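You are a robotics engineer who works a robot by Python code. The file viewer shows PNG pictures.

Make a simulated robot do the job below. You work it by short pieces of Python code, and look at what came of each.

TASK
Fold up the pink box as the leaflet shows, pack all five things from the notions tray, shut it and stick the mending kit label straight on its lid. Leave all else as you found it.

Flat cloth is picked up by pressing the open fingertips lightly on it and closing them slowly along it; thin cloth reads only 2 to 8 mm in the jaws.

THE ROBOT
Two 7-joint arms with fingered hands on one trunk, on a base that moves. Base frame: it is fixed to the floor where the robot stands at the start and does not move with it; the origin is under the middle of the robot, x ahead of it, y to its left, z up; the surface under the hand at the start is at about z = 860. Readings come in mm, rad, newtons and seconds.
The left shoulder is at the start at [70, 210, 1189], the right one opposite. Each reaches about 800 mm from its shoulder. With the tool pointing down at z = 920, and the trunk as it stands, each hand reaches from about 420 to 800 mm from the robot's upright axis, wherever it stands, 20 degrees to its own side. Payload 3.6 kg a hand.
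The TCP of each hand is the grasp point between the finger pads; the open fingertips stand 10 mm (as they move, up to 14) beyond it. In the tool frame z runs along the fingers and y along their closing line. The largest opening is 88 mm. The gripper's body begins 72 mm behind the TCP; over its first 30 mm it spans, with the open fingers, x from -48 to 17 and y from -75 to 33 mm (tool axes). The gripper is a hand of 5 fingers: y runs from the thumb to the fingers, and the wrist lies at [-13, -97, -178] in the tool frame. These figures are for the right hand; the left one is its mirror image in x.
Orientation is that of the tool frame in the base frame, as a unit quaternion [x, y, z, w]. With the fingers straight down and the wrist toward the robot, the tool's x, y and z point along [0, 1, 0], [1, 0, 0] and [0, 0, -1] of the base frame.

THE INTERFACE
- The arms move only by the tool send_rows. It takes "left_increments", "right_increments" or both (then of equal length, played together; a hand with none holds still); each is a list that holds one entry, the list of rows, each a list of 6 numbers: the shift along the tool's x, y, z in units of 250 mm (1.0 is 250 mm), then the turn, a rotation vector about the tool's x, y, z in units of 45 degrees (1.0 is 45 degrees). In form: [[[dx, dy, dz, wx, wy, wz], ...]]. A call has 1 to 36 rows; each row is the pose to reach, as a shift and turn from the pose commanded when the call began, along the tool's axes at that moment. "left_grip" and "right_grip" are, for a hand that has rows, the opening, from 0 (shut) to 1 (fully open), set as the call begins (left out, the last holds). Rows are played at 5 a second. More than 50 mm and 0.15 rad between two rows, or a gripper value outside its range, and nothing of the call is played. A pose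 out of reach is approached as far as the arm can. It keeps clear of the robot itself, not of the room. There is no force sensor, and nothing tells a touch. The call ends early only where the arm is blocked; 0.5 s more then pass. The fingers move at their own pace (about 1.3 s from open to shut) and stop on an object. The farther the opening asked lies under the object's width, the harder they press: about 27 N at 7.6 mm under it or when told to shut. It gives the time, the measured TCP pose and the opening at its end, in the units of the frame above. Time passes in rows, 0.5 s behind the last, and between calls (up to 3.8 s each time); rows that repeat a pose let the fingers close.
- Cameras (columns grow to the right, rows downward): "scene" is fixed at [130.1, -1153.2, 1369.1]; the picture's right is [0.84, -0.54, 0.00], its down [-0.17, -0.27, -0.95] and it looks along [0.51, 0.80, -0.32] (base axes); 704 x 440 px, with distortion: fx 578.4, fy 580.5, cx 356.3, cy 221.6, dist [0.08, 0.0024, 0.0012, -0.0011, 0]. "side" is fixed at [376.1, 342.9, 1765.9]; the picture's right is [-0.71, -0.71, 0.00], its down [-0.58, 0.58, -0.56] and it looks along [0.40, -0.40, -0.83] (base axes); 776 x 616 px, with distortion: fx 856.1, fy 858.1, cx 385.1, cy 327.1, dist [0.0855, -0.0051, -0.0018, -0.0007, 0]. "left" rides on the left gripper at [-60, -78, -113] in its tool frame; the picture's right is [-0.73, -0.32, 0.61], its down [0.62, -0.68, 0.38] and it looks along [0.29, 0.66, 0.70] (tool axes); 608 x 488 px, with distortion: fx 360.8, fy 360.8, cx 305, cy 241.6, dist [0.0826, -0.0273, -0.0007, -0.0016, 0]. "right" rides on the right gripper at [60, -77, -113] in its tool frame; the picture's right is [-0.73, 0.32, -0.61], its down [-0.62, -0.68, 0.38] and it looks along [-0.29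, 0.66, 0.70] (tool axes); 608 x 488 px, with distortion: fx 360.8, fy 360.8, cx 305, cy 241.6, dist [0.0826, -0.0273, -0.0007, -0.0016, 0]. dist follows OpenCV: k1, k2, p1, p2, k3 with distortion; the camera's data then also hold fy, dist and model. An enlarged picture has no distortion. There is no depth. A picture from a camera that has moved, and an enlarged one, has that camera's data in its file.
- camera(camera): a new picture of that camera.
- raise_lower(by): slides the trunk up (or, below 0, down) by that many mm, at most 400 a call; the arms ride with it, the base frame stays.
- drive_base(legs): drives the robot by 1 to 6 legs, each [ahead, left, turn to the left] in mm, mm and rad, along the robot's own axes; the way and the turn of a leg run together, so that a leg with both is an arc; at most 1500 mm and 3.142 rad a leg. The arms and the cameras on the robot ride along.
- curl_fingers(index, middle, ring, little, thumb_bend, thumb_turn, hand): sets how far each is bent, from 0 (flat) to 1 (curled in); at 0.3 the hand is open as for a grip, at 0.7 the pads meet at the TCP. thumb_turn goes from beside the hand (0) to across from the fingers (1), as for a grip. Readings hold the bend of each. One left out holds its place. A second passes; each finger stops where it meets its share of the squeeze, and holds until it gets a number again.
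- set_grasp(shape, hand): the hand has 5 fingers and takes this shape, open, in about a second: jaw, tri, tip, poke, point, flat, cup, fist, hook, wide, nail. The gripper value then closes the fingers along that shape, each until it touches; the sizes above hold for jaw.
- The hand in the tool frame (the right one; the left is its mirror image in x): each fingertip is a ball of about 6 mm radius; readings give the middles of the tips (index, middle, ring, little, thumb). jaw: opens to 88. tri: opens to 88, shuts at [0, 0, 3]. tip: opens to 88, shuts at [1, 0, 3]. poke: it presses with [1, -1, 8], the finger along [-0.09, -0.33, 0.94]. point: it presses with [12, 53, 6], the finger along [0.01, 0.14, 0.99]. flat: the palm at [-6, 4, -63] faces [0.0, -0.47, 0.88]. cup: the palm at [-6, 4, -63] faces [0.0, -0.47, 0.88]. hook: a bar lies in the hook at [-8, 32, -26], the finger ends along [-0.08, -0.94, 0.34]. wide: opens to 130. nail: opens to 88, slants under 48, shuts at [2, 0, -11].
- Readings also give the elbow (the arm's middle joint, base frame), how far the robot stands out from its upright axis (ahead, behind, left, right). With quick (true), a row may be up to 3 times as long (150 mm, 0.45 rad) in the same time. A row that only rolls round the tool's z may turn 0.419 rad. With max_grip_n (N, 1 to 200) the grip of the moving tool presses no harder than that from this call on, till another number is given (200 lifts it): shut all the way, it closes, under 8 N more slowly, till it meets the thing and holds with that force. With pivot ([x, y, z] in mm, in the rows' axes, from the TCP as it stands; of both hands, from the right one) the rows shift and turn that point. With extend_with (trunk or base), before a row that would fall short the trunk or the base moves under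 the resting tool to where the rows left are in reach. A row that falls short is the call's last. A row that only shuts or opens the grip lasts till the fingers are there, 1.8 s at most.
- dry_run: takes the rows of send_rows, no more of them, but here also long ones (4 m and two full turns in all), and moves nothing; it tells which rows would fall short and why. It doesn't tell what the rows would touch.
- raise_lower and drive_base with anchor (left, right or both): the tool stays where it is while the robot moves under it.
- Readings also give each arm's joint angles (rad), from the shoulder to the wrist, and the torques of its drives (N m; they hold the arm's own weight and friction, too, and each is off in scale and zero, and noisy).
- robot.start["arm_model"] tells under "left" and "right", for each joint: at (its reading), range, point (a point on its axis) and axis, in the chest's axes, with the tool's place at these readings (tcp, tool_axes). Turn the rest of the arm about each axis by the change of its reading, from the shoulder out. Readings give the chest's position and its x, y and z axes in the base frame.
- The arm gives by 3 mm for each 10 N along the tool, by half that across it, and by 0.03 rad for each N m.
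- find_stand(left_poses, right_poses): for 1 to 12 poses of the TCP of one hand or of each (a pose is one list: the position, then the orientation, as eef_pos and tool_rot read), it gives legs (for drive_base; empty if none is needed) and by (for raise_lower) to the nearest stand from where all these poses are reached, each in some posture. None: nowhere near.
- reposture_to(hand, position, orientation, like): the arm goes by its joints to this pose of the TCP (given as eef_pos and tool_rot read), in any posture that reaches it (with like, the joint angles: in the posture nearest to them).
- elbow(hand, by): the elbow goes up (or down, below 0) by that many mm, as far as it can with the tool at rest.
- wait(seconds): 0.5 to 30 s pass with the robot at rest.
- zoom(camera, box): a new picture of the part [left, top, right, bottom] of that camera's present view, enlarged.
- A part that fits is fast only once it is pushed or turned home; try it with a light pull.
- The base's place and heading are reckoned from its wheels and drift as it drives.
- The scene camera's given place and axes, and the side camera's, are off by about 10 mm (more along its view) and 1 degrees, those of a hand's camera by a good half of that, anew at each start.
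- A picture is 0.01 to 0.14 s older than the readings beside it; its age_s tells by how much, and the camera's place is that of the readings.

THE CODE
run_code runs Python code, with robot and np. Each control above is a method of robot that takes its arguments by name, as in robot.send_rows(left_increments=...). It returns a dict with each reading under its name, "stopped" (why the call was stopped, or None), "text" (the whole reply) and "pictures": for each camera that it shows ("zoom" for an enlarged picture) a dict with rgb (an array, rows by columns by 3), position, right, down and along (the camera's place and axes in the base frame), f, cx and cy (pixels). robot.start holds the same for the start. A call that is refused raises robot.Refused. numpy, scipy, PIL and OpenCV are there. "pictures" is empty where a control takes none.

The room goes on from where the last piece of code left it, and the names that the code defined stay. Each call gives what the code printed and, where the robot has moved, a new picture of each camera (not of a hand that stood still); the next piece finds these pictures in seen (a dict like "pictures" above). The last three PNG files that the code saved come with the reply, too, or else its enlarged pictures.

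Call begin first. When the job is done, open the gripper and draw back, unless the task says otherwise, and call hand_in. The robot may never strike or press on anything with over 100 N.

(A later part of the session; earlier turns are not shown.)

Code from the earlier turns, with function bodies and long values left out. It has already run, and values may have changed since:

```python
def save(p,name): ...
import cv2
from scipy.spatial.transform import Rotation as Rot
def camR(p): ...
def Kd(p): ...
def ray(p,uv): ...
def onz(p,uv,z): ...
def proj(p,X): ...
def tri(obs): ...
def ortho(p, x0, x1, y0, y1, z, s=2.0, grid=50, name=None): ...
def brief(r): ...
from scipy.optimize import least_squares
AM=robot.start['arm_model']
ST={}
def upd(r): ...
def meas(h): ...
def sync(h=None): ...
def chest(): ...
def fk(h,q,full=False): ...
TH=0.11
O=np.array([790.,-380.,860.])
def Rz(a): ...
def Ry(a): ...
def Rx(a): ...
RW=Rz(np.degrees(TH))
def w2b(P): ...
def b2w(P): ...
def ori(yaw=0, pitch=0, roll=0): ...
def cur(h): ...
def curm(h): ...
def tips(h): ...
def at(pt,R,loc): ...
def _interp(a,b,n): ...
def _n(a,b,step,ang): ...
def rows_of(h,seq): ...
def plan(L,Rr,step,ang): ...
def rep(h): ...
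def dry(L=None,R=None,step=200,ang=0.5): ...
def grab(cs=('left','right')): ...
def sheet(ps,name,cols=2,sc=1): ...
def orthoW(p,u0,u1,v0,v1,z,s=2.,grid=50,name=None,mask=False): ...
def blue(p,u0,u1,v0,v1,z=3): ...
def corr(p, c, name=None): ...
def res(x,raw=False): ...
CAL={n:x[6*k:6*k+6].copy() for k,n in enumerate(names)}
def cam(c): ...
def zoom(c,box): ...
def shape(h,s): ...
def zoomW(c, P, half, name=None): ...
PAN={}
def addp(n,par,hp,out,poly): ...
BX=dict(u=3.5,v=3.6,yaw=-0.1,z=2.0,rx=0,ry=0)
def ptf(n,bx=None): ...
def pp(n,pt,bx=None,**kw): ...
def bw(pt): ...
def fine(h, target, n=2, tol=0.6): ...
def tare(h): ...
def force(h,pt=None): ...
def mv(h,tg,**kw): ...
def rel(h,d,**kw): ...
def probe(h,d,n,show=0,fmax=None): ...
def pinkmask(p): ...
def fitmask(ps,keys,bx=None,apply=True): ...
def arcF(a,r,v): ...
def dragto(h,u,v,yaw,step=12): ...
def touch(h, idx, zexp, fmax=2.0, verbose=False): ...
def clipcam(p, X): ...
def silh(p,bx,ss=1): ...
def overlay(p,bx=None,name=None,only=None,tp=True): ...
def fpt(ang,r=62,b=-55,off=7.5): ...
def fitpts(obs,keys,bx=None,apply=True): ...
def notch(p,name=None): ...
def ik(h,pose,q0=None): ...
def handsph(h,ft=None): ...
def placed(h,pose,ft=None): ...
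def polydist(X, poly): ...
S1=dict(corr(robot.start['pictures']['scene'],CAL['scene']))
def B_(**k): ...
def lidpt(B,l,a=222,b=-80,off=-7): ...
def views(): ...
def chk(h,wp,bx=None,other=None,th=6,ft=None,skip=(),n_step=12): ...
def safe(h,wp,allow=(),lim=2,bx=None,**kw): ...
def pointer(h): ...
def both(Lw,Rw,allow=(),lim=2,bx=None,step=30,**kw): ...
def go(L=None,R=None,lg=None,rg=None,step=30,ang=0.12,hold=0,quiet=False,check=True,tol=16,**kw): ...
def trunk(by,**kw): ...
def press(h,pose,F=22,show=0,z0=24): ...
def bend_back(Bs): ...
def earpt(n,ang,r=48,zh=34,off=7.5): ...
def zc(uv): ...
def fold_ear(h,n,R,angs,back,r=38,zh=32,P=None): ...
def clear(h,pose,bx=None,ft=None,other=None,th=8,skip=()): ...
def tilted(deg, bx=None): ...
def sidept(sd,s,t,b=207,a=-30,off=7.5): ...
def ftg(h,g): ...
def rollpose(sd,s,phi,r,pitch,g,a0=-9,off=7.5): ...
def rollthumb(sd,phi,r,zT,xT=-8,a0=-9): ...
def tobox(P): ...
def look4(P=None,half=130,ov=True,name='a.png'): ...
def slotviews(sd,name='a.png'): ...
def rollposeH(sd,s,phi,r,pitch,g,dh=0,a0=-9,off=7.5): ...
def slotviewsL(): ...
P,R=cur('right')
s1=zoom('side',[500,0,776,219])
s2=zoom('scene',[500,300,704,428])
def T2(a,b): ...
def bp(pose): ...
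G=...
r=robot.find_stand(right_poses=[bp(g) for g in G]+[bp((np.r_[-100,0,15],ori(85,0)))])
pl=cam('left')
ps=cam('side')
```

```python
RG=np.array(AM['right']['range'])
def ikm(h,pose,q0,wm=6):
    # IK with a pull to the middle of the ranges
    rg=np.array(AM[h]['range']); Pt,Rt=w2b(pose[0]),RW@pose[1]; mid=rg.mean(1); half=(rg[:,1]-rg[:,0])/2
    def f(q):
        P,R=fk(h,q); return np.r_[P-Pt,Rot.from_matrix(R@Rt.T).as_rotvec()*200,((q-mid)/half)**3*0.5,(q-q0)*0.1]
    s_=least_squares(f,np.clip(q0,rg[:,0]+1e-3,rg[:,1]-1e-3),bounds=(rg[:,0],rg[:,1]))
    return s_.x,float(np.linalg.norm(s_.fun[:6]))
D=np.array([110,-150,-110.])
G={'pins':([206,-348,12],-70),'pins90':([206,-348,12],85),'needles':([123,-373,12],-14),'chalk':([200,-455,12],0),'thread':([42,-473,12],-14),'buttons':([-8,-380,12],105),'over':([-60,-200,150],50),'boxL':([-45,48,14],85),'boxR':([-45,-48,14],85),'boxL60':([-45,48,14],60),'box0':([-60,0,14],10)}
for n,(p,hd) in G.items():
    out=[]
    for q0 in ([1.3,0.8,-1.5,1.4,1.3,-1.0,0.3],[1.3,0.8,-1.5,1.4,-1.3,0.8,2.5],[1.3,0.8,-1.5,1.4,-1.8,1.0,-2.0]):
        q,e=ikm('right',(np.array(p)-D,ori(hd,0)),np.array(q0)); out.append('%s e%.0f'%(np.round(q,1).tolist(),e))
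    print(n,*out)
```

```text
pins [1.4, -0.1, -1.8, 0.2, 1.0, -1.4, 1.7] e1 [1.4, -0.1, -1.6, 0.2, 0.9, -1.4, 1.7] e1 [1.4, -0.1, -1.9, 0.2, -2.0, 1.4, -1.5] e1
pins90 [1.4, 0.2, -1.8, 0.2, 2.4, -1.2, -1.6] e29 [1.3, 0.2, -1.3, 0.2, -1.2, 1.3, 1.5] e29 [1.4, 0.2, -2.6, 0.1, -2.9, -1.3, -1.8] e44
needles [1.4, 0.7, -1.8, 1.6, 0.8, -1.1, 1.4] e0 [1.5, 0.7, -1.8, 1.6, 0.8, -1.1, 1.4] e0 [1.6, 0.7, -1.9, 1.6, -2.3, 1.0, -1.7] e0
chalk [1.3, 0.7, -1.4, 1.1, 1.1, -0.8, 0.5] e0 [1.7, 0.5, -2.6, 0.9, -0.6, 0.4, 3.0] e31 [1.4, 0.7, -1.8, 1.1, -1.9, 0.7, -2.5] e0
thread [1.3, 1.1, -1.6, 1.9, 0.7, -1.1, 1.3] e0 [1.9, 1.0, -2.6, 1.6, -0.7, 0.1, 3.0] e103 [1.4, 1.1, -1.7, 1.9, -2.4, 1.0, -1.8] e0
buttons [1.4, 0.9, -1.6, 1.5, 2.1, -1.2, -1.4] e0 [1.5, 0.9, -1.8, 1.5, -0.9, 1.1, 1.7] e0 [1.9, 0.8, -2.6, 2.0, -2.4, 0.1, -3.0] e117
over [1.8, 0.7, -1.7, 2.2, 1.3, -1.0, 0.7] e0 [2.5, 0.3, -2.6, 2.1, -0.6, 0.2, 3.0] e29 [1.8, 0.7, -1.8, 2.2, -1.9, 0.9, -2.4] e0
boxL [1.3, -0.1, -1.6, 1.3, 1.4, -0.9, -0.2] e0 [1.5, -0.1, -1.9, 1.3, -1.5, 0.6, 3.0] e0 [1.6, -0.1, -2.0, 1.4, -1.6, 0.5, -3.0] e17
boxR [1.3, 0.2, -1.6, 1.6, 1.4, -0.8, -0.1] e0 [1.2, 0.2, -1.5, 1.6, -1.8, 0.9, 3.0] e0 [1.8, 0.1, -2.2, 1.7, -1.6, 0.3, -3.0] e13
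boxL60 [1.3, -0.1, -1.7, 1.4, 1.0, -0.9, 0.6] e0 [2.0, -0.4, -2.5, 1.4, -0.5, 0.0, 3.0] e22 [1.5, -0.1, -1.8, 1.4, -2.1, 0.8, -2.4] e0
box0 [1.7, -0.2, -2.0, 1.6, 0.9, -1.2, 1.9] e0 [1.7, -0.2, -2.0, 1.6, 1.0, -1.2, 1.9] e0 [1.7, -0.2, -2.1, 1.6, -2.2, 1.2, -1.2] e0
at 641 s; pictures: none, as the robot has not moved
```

```python
Rl=ori(BX['yaw']-90,0); gp=bw([-9,104.8,0])
w=[(np.r_[gp[:2]+[0,20],125],Rl),(np.r_[gp[:2],105],Rl),(np.r_[gp[:2],45],Rl)]
safe('left',w,step=30,hold=1); fine('left',w[-1])
mv('left',cur('left'),lg=0.16,hold=2,quiet=True)
mv('left',cur('left'),lg=0.05,hold=3,max_grip_n=10)
print(ST['left_fingertips'])
ps=views(); fitmask(ps,['u','v','yaw'])
sheet([overlay(p) for p in ps],'a.png')
```

```text
left P [-116.9  106.7   45.2] err [ 0.2 -0.3  0.2] rerr [ 0.1 -0.1 -0.3] w 39.3 q [0.97, 0.76, -1.32, 1.53, 1.72, -1.01, -1.11] elb [-324.   378.8  289.2]
left P [-116.7  107.2   45.5] err [0.3 0.2 0.5] rerr [ 0.1 -0.1 -0.3] w 8.1 q [0.97, 0.76, -1.32, 1.53, 1.73, -1.02, -1.11] elb [-322.1  382.4  288.8]
[[-5.0, 9.2, 3.1], [9.5, 8.2, 2.3], [23.1, 7.0, -0.2], [36.2, 7.1, -10.1], [0.1, -8.5, 2.3]]
{'u': -109.4, 'v': 4.7, 'yaw': -1.4} cost 28988 -> 26610
at 647 s; pictures: scene, left, side, a.png
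```

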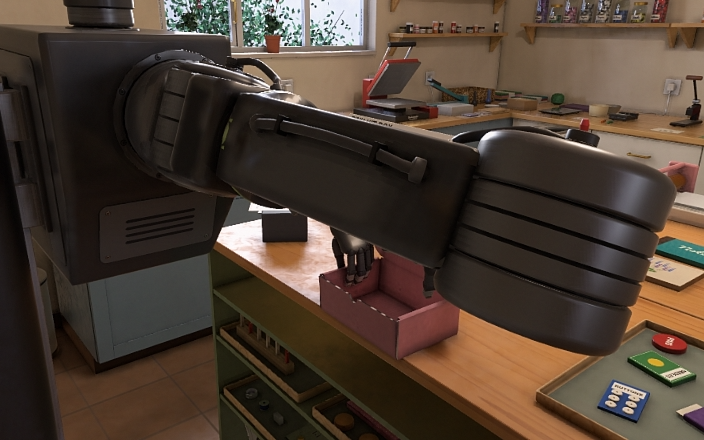

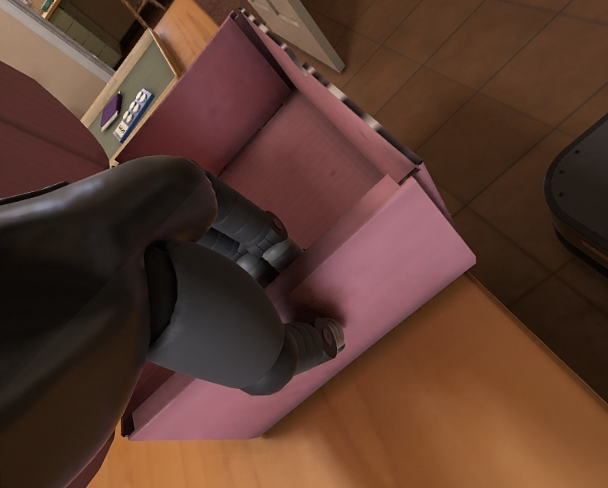

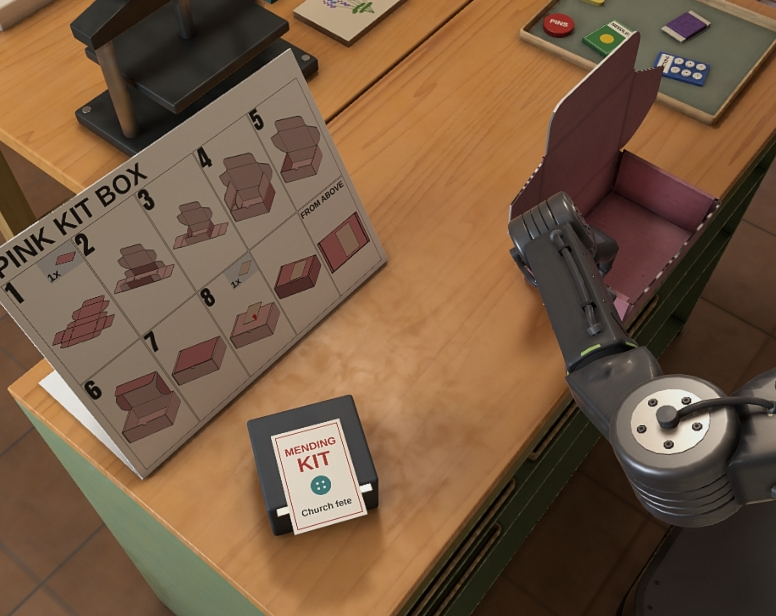

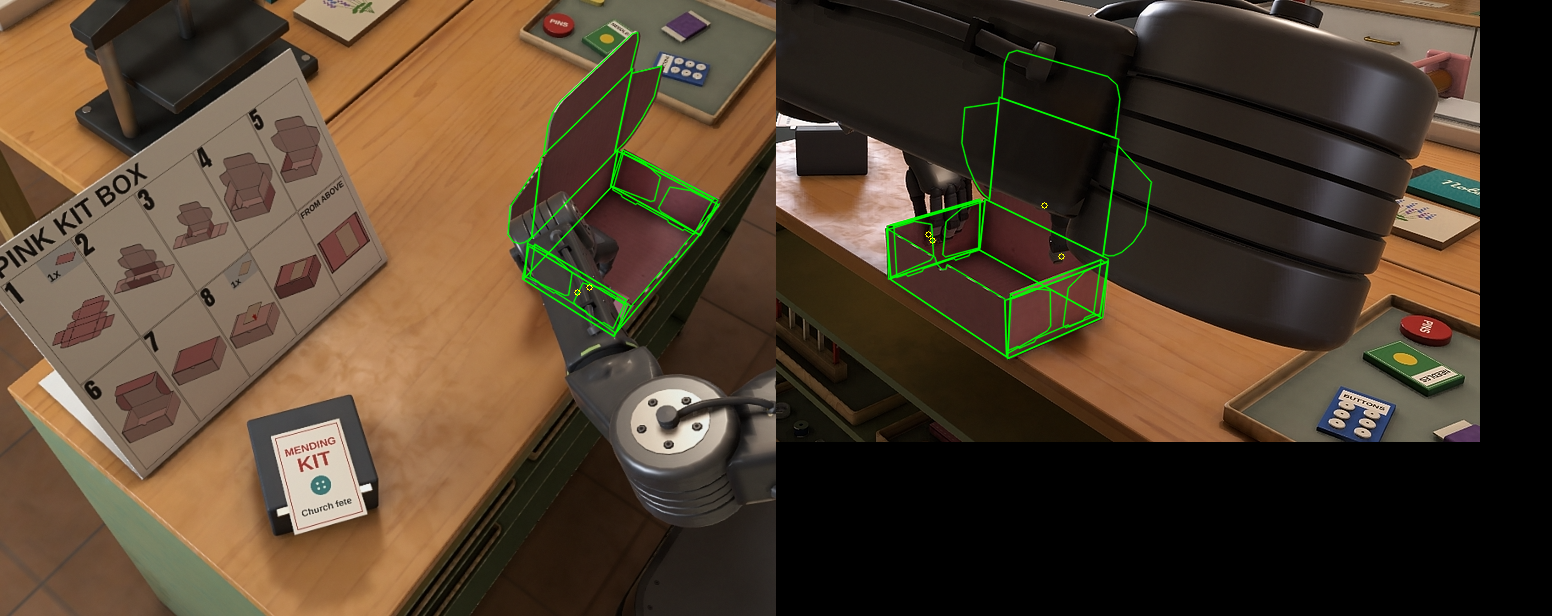

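```python
P,R=cur('left')
mv('left',(P+[55,-75,0],Rz(1)@R),step=6,hold=2)
BX.update(u=BX['u']+57,v=BX['v']-75,yaw=0)
ps=views(); fitmask(ps,['u','v','yaw'])
sheet([overlay(p) for p in ps],'a.png')
```

```text
left P [-63.6  29.9  45.2] err [-1.6 -2.1  0.2] rerr [-0.1 -0.1 -0.4] w 7.4 q [1.05, 0.46, -1.34, 1.22, 1.72, -1.03, -1.1] elb [-272.   301.9  282.6]
{'u': -51.4, 'v': -71.8, 'yaw': 0.3} cost 31075 -> 30907
at 651 s; pictures: scene, left, side, a.png
```

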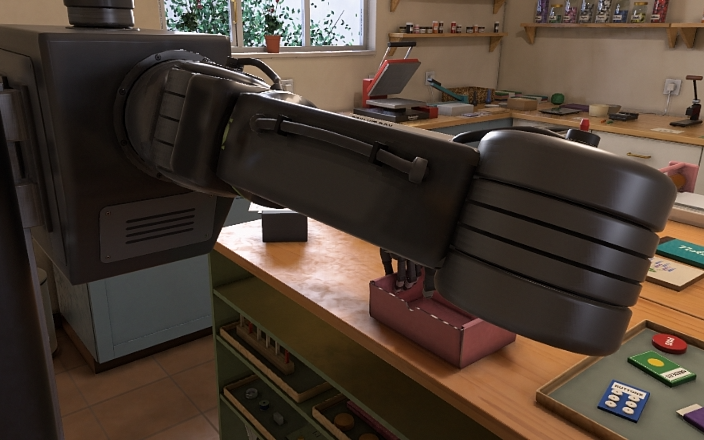

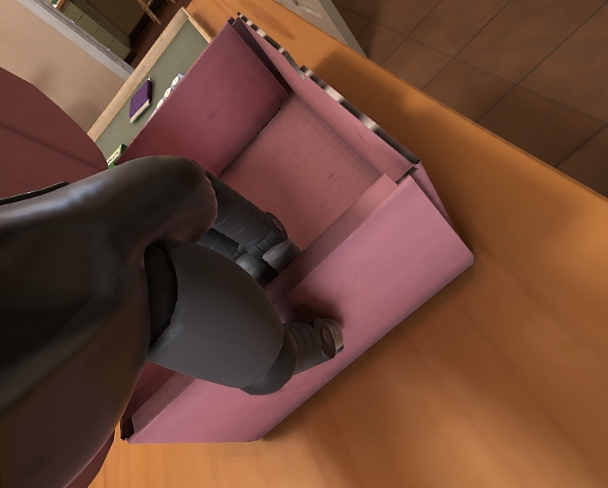

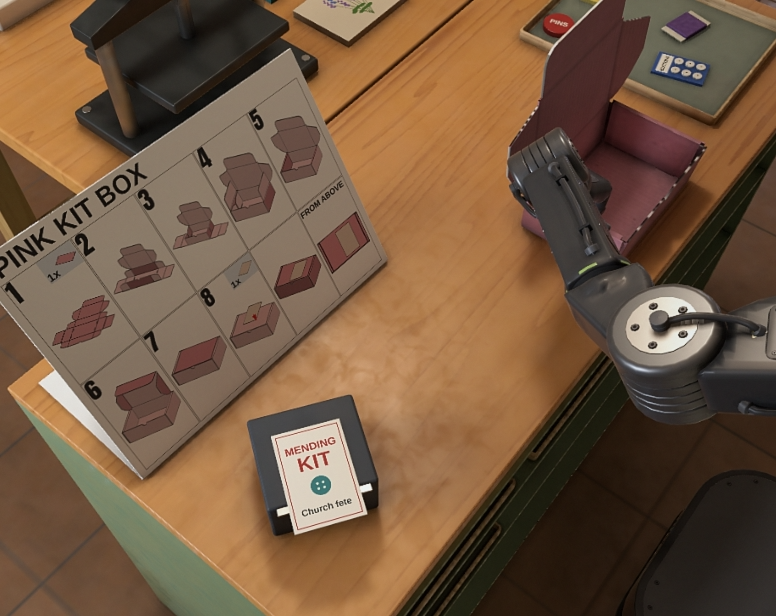

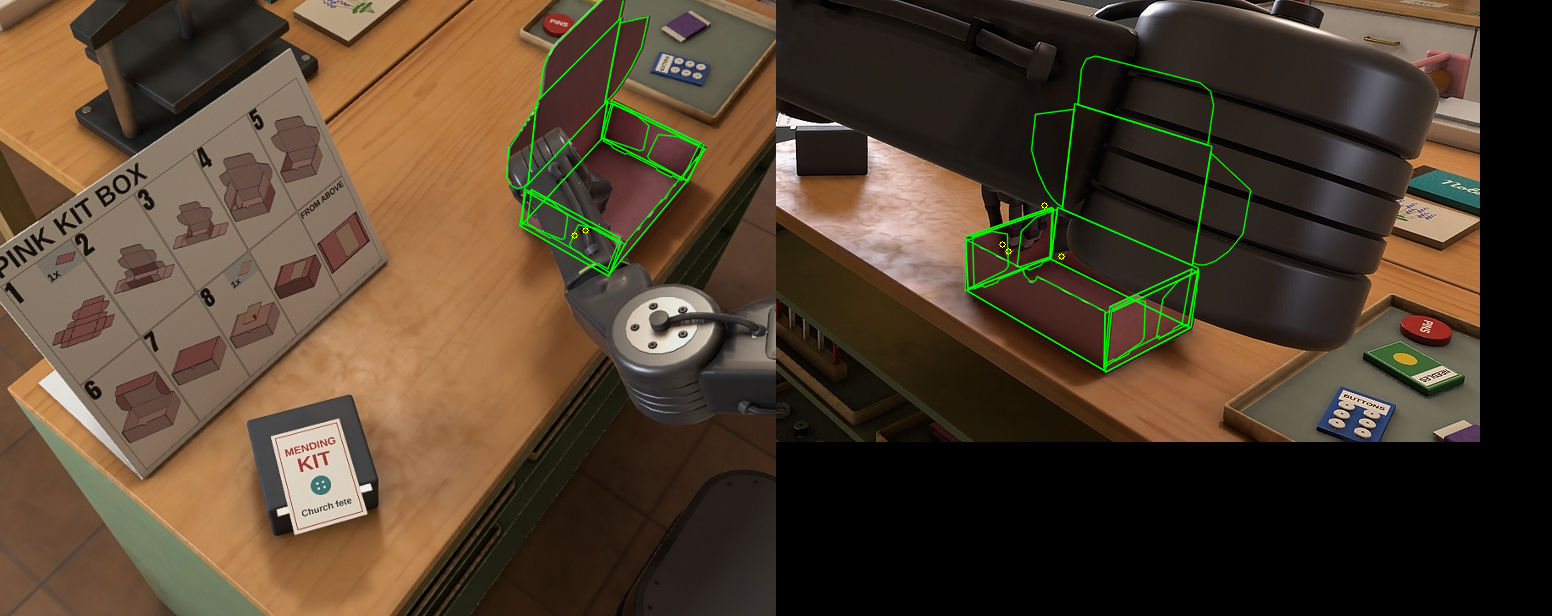

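```python
mv('left',cur('left'),lg=0.45,hold=3,quiet=True)
P,R=cur('left')
safe('left',[(P+[0,0,70],R),(np.r_[-120,150,180],ori(-70,5)),(np.r_[-190,300,300],ori(-50,15))],step=40)
tg=(np.r_[-170,-420,260],ori(30,10))
q,e=ikm('right',tg,np.array([1.5,1.0,-1.6,2.0,1.3,-1.0,0.5])); print(np.round(q,2),e)
def repost(h,tg,like=None):
    b=bp(tg); kw={} if like is None else dict(like=[float(x) for x in like])
    r=upd(robot.reposture_to(hand=h,position=b[:3],orientation=b[3:],**kw)); sync(h); print(r['stopped']); rep(h)
safe('right',[(np.r_[-220,-330,240],ori(62,20))],step=40)
repost('right',tg,q)
ps=views(); fitmask(ps,['u','v','yaw','B','lid','dL','dR'])
pl0=cam('left'); pr0=cam('right')
sheet([overlay(p) for p in ps+[pl0,pr0]],'a.png')
```

```text
left P [-187.1  301.7  298.9] err [ 2.9  1.7 -1.1] rerr [ 0.1 -0.1 -0.4] w 39.7 q [1.07, 1.77, -1.04, 2.12, 2.23, -0.79, -0.74] elb [-548.5  495.9  446.3]
[ 1.3  1.8 -1.4  2.   1.9 -0.7 -0.4] 0.00045819434143344395
right P [-220.1 -332.6  237.8] err [-0.1 -2.6 -2.2] rerr [-0.   0.1 -0.2] w 48.6 q [1.36, 1.78, -1.55, 2.1, -0.69, 0.79, 1.91] elb [-561.  -536.4  427.1]
None
right P [-170.1 -420.   260.4] err [0. 0. 0.] rerr [0. 0. 0.] w 48.6 q [1.26, 1.79, -1.32, 2.03, 1.93, -0.73, -0.44] elb [-561.9 -535.9  435.4]
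{'u': -49.6, 'v': -72.8, 'yaw': 0.8, 'B': 84.9, 'lid': 1.4, 'dL': 0.9, 'dR': 15.6} cost 28493 -> 28343
at 662 s; pictures: scene, right, left, side, a.png
```

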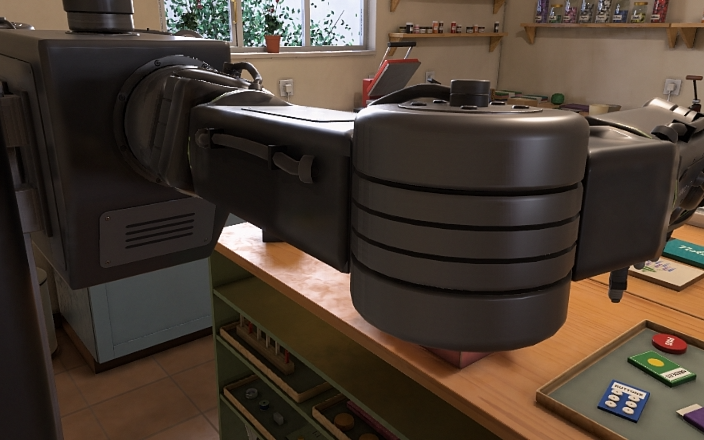

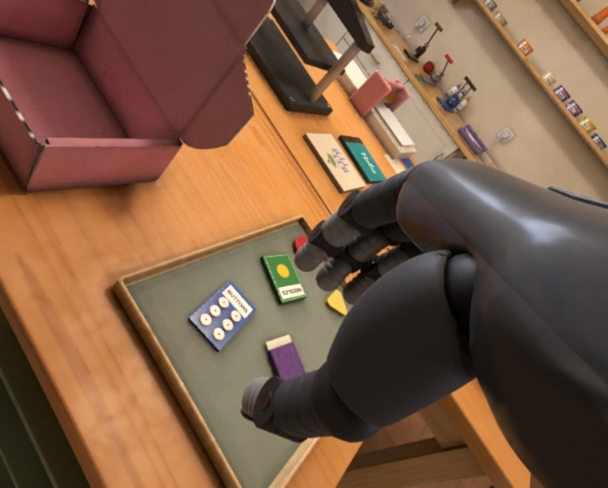

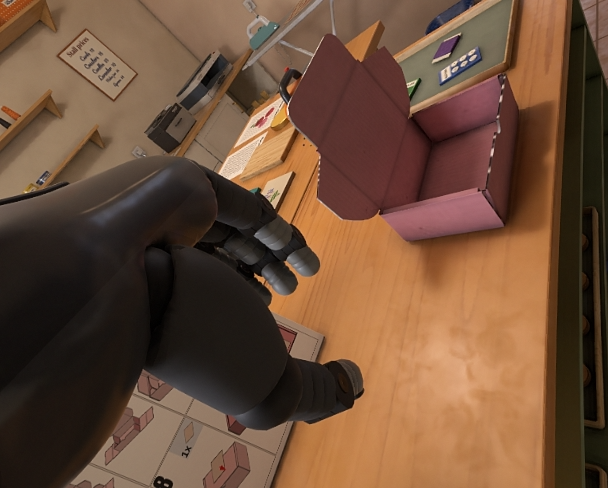

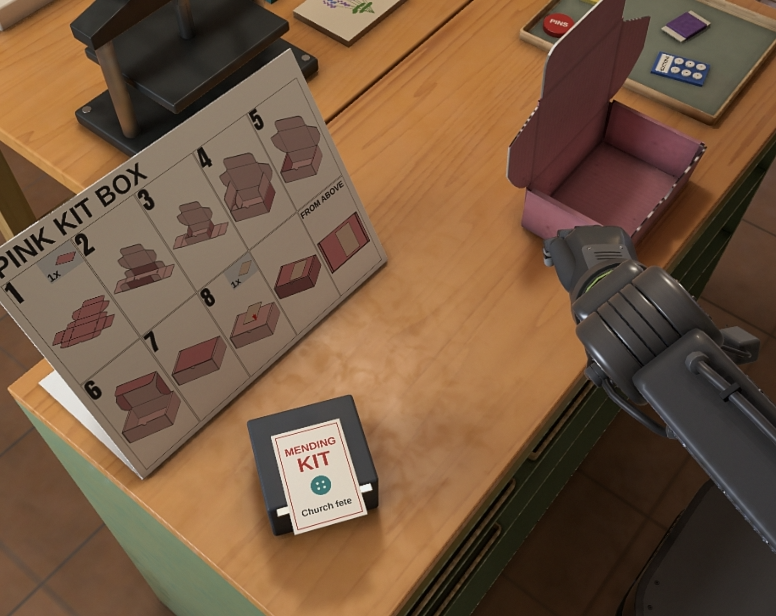

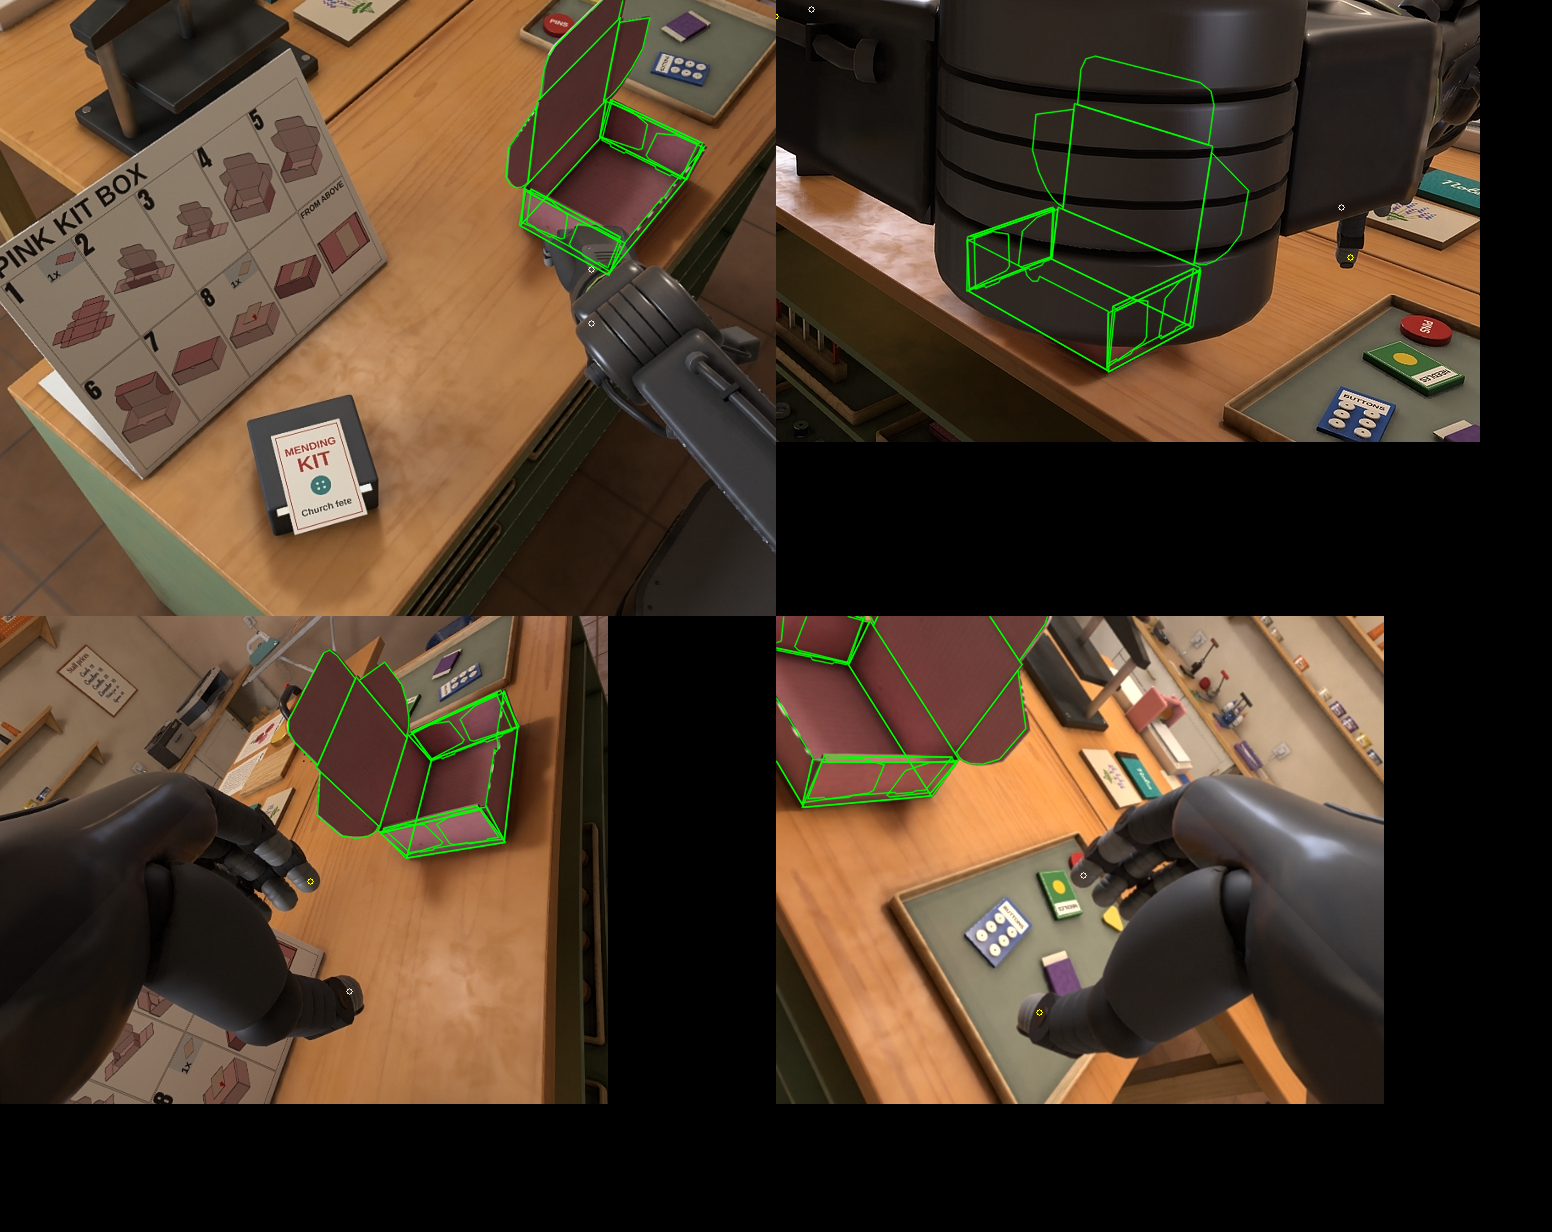

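```python
ref_h=fitmask([pl0,pr0],['u','v','yaw'],apply=False)
r=upd(robot.drive_base(legs=[[125,-110,0]])); sync(); print(r['stopped'],r['robot x, y, heading'],b2w(np.r_[r['robot x, y, heading'][:2],860]))
rep('left');rep('right')
pl=cam('left');pr=cam('right')
new_h=fitmask([pl,pr],['u','v','yaw'],apply=False)
sheet([overlay(pl),overlay(pr),orthoW(pr0,-120,280,-600,-260,10,s=1.5),orthoW(pr,-120,280,-600,-260,10,s=1.5)],'a.png')
```

```text
{'u': -47.8, 'v': -74.1, 'yaw': 0.8} cost 16485 -> 16271
None [339.3, -562.7, 0.11] [-468.  -132.1    0. ]
left P [-62.  190.2 297.6] err [0. 0. 0.] rerr [0. 0. 0.] w 39.7 q [1.1, 1.76, -1.06, 2.12, 2.22, -0.8, -0.74] elb [-425.   383.3  444. ]
right P [ -41.6 -530.1  260.7] err [0. 0. 0.] rerr [0. 0. 0.] w 48.6 q [1.26, 1.79, -1.32, 2.03, 1.93, -0.72, -0.44] elb [-433.9 -646.9  436.3]
{'u': -48.2, 'v': -74.6, 'yaw': 0.9} cost 23527 -> 23099
at 664 s; pictures: scene, right, left, side, a.png
```

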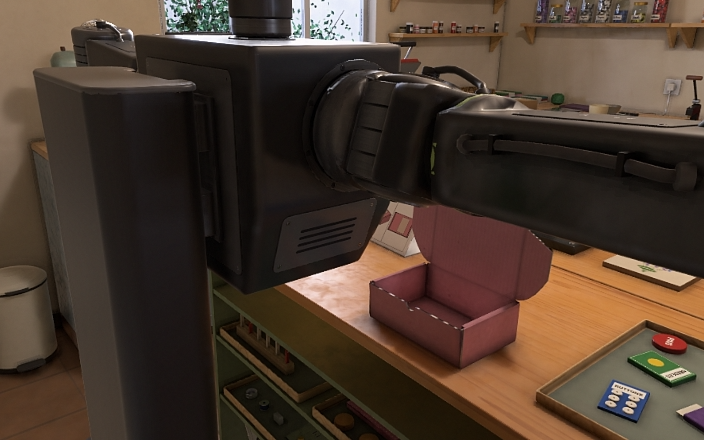

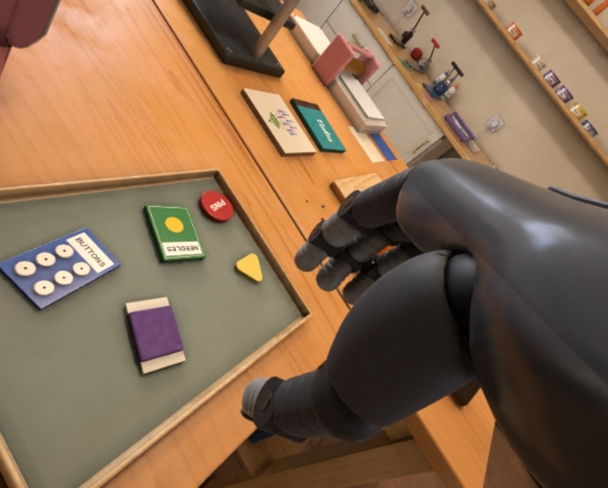

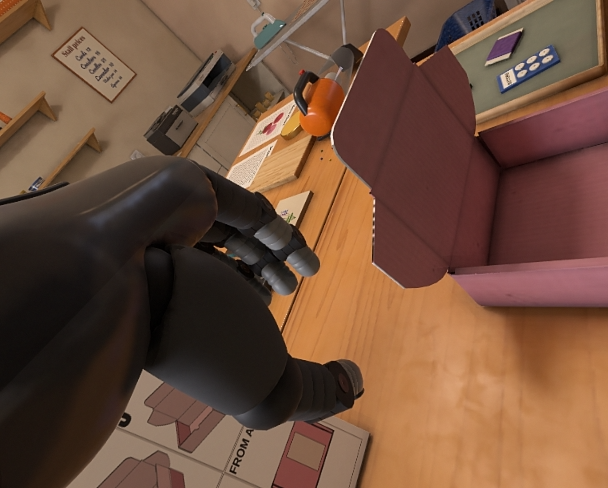

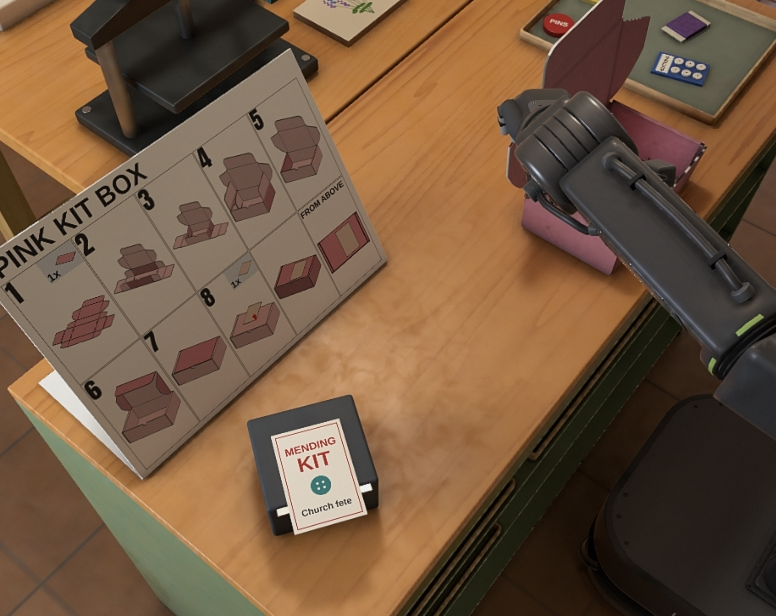

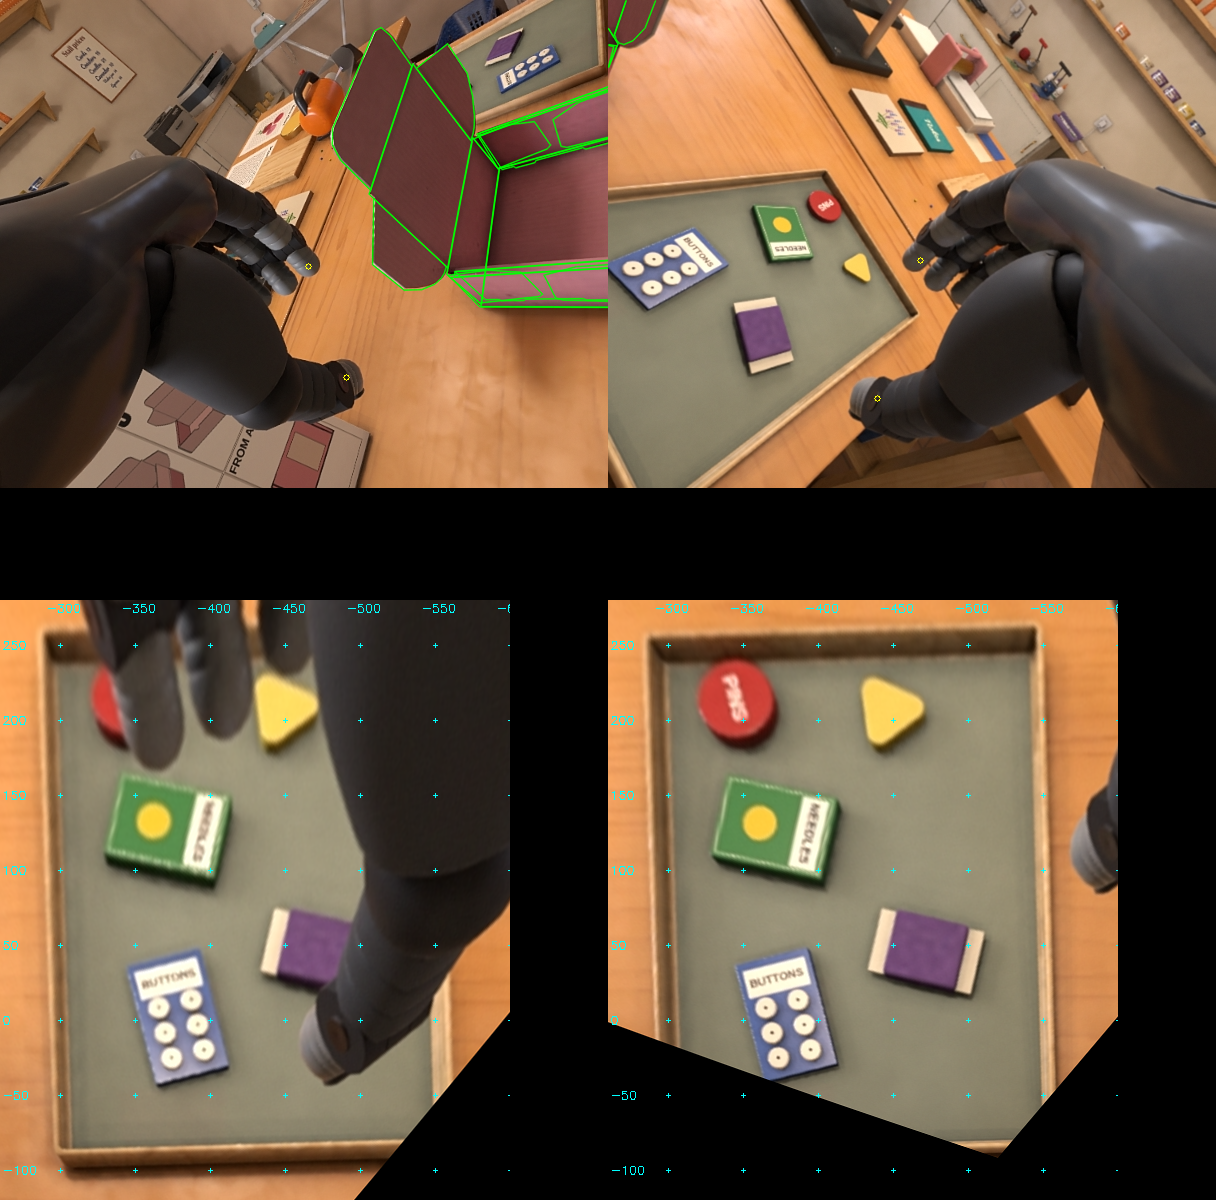

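```python
BX.update(u=-49,v=-73.5,yaw=0.8)
safe('left',[(np.r_[-130,400,310],ori(-25,15))],step=40)
trunk(-130)
rep('left');rep('right')
safe('right',[(np.r_[90,-500,130],ori(10,0))],step=40,rg=1.0,hold=3)
pr=cam('right')
z1=zoomW('right',[205,-400,10],110)
sheet([orthoW(z1,90,260,-520,-290,12,s=4,grid=25),pr],'a.png')
```

```text
left P [-127.5  402.4  312.2] err [2.5 2.4 2.2] rerr [-0.2  0.3  0.1] w 39.7 q [1.21, 2.1, -1.28, 1.77, 2.48, -0.91, -1.02] elb [-520.7  359.2  471.2]
trunk None [337.7, -561.8, 1149.2]
left P [-127.   401.9  184. ] err [0. 0. 0.] rerr [0. 0. 0.] w 39.7 q [1.23, 2.1, -1.29, 1.78, 2.47, -0.91, -1.02] elb [-522.   356.3  340. ]
right P [ -42.9 -529.5  130.6] err [0. 0. 0.] rerr [0. 0. 0.] w 48.6 q [1.29, 1.79, -1.34, 2.03, 1.92, -0.73, -0.44] elb [-435.4 -645.6  304.9]
right P [  94.8 -501.   129.3] err [ 4.8 -1.  -0.7] rerr [-0.2 -0.2 -0.4] w 81.4 q [1.32, 1.24, -1.21, 1.69, 1.33, -1.08, 0.29] elb [-276.4 -623.1  268. ]
at 670 s; pictures: scene, right, left, side, a.png
```

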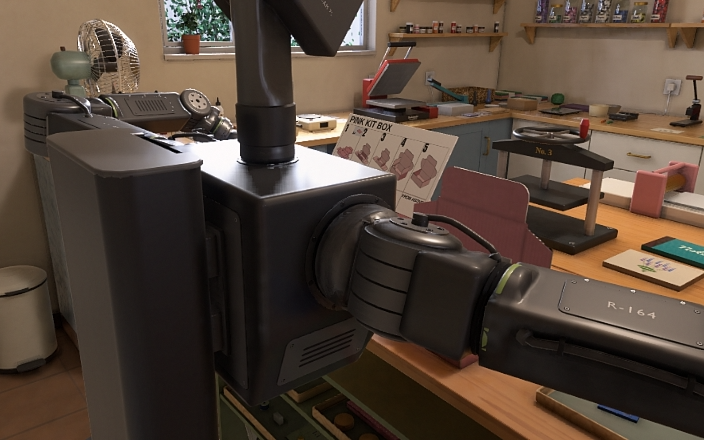

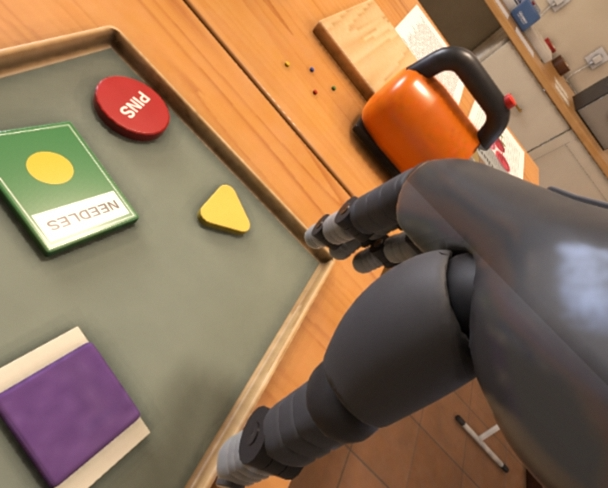

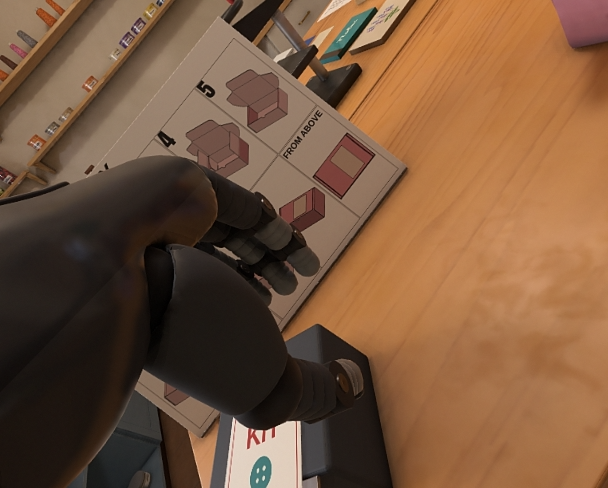

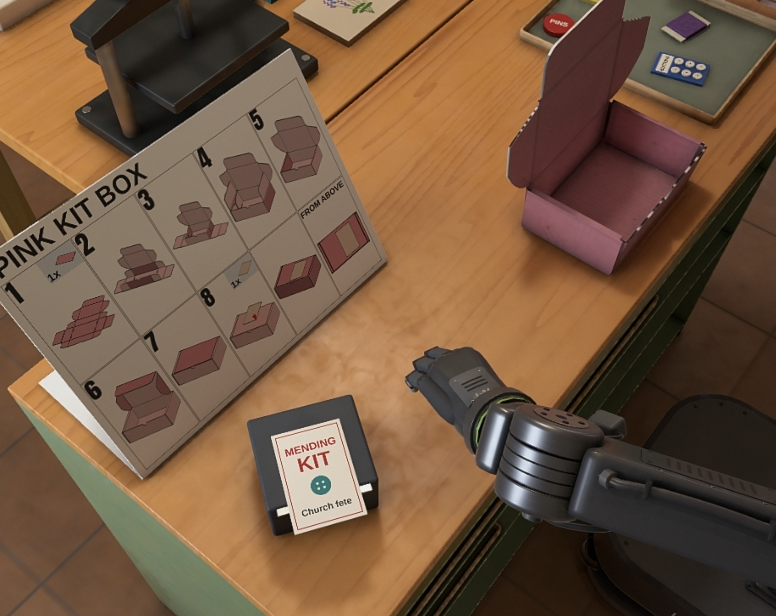

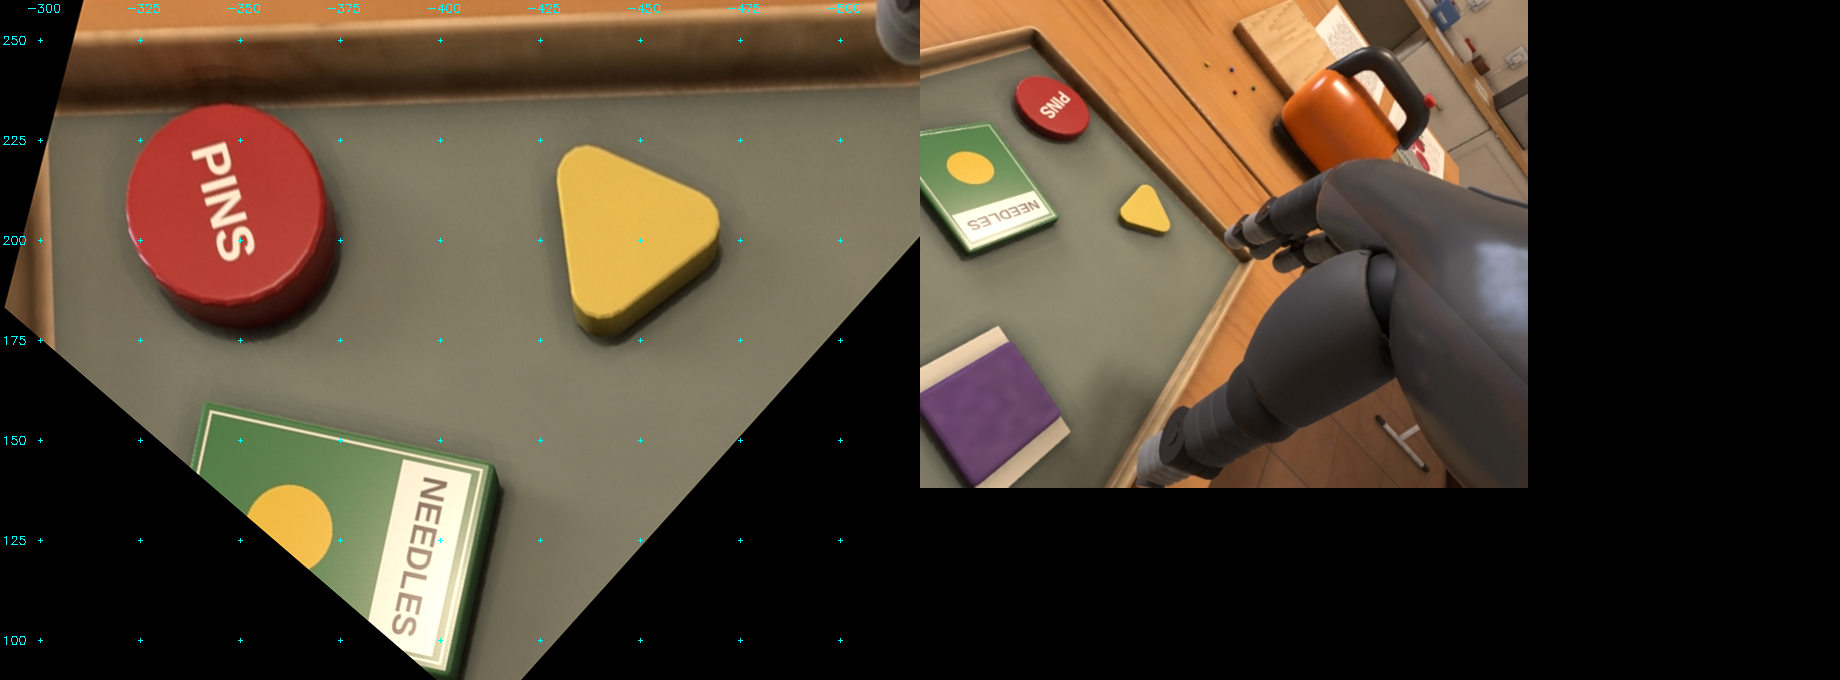

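```python
shape('right','tri')
TRI={}
for g in (0.7,0.55,0.4):
    mv('right',cur('right'),rg=g,hold=5,quiet=True); TRI[g]=np.array(ST['right_fingertips']); print(g,ST['right_grip_width'],TRI[g].tolist(),ST['right_bend'])
mv('right',cur('right'),rg=0.68,hold=4,quiet=True)
for hd in (-45,-55,-65):
    w=(np.r_[208,-347.3,13],ori(hd,0))
    print(hd,dry(R=[(w[0]+[0,0,80],w[1]),w]).split('\n')[0], np.round(ik('right',w)[0],2), (w[0]+TRI[0.7]@w[1].T).round(0).tolist())
```

```text
right tri [0.32, 0.3, 0.92, 0.92, 0.34, 0.97] [[6.8, 46.6, 2.7], [-8.3, 50.0, 3.0], [-20.5, -5.6, -41.5], [-30.8, -6.9, -46.0], [-0.1, -49.9, 1.1]] 81.4
0.7 60.1 [[6.7, 36.4, 2.9], [-7.8, 37.2, 3.0], [-21.1, -6.5, -46.7], [-29.7, -6.9, -52.5], [0.1, -37.5, 2.1]] [0.42, 0.42, 0.95, 0.96, 0.43, 0.99]
0.55 47.2 [[7.0, 30.1, 3.4], [-7.9, 29.7, 3.3], [-21.1, -6.5, -46.7], [-31.1, -7.2, -51.5], [-0.2, -31.1, 2.5]] [0.48, 0.49, 0.95, 0.96, 0.5, 1.0]
0.4 34.3 [[7.3, 24.2, 3.4], [-6.7, 24.2, 3.7], [-20.7, -6.5, -45.6], [-30.1, -7.1, -51.6], [-0.2, -23.5, 2.9]] [0.54, 0.54, 0.95, 0.96, 0.55, 1.0]
-45 every row is in reach [ 1.3  0.4 -1.5  1.1  0.7 -1.4  1.5] [[238.0, -368.0, 10.0], [229.0, -379.0, 10.0], [188.0, -358.0, 60.0], [182.0, -363.0, 66.0], [182.0, -321.0, 11.0]]
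-55 every row is in reach [ 1.5  0.3 -1.7  1.   0.9 -1.4  1.7] [[234.0, -373.0, 10.0], [223.0, -382.0, 10.0], [187.0, -354.0, 60.0], [180.0, -359.0, 66.0], [187.0, -317.0, 11.0]]
-65 every row is in reach [ 1.5  0.2 -1.9  0.8  1.1 -1.4  1.9] [[229.0, -377.0, 10.0], [217.0, -384.0, 10.0], [186.0, -350.0, 60.0], [178.0, -354.0, 66.0], [192.0, -313.0, 11.0]]
at 680 s; pictures: scene, right, side
```

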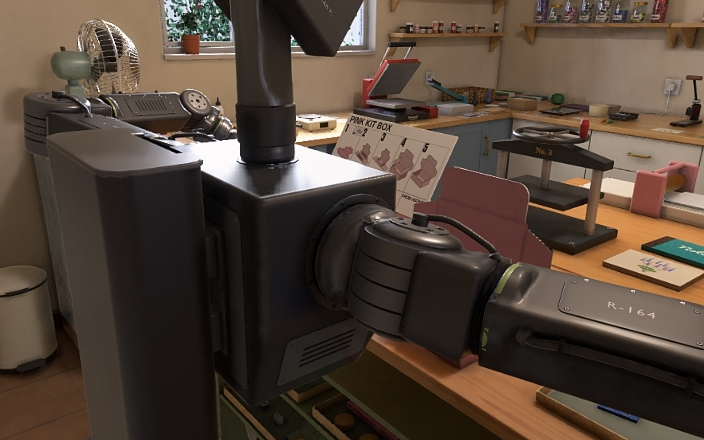

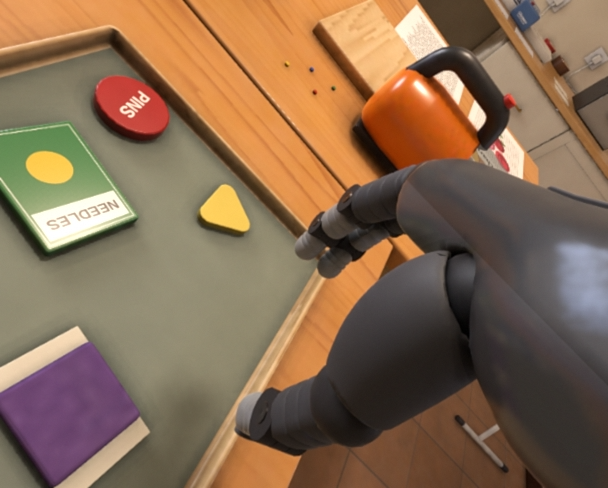

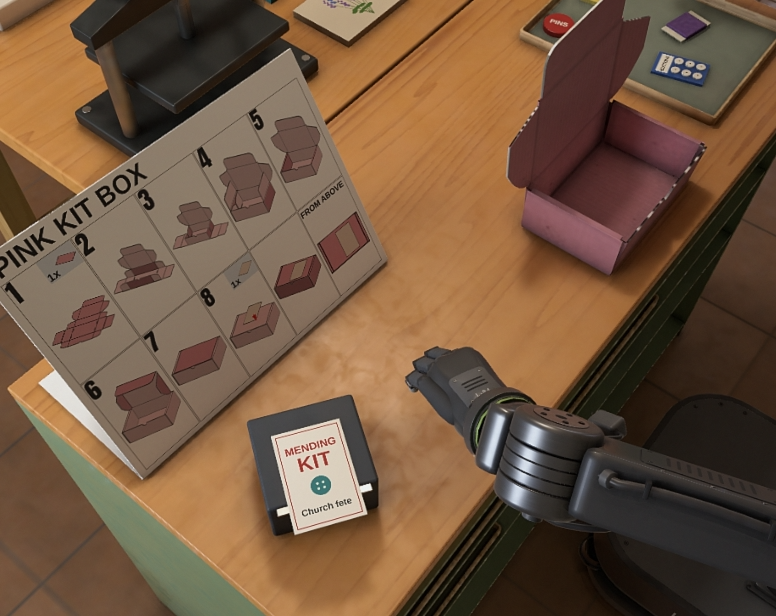

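```python
def armclear(h,pose,q0=None):
    q,e=ik(h,pose,q0); P,R,pts,axs=fk(h,q,True); pts=b2w(pts)
    X=np.vstack([np.linspace(pts[1],pts[3],8),np.linspace(pts[3],pts[5],12)]); out={}
    for n in PAN:
        Rr,t=ptf(n,None); out[n]=polydist((X-t)@Rr,PAN[n][3]).min()-60
    k=min(out,key=out.get); return k,round(out[k]),q
def ringview(c,z,half=60,name=None,extra=None):
    p=zoomW('right',np.r_[c[:2],z],half*1.2)
    im=orthoW(p,c[0]-half,c[0]+half,c[1]-half,c[1]+half,z,s=5,grid=10)
    for t in tips('right')[[0,1,4]]:
        cv2.circle(im,(int((c[1]+half-t[1])*5),int((c[0]+half-t[0])*5)),30,(0,255,0),1)
    return im
cP=np.array([208,-347.3]); Rg=ori(-62,0)
print(armclear('right',(np.r_[cP,13],Rg))[:2])
w=[(np.r_[170,-400,110],ori(-30,0)),(np.r_[cP,70],Rg),(np.r_[cP,36],Rg)]
safe('right',w,step=35,hold=1,allow=('tray',)); fine('right',w[-1])
sheet([ringview(cP,14),cam('right')],'a.png'); print(tips('right')[[0,1,4]])
```

```text
('dR', 44)
right P [ 207.4 -348.4   32.3] err [-0.6 -1.1 -3.7] rerr [-0.2  0.1 -0.1] w 60.0 q [1.65, 0.26, -2.1, 0.93, 1.29, -1.35, 1.85] elb [ -96.  -397.4  301.1]
[[ 232.2 -376.7   32. ]
 [ 220.4 -382.3   32.2]
 [ 192.4 -314.7   32.4]]
at 685 s; pictures: scene, right, side, a.png
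```

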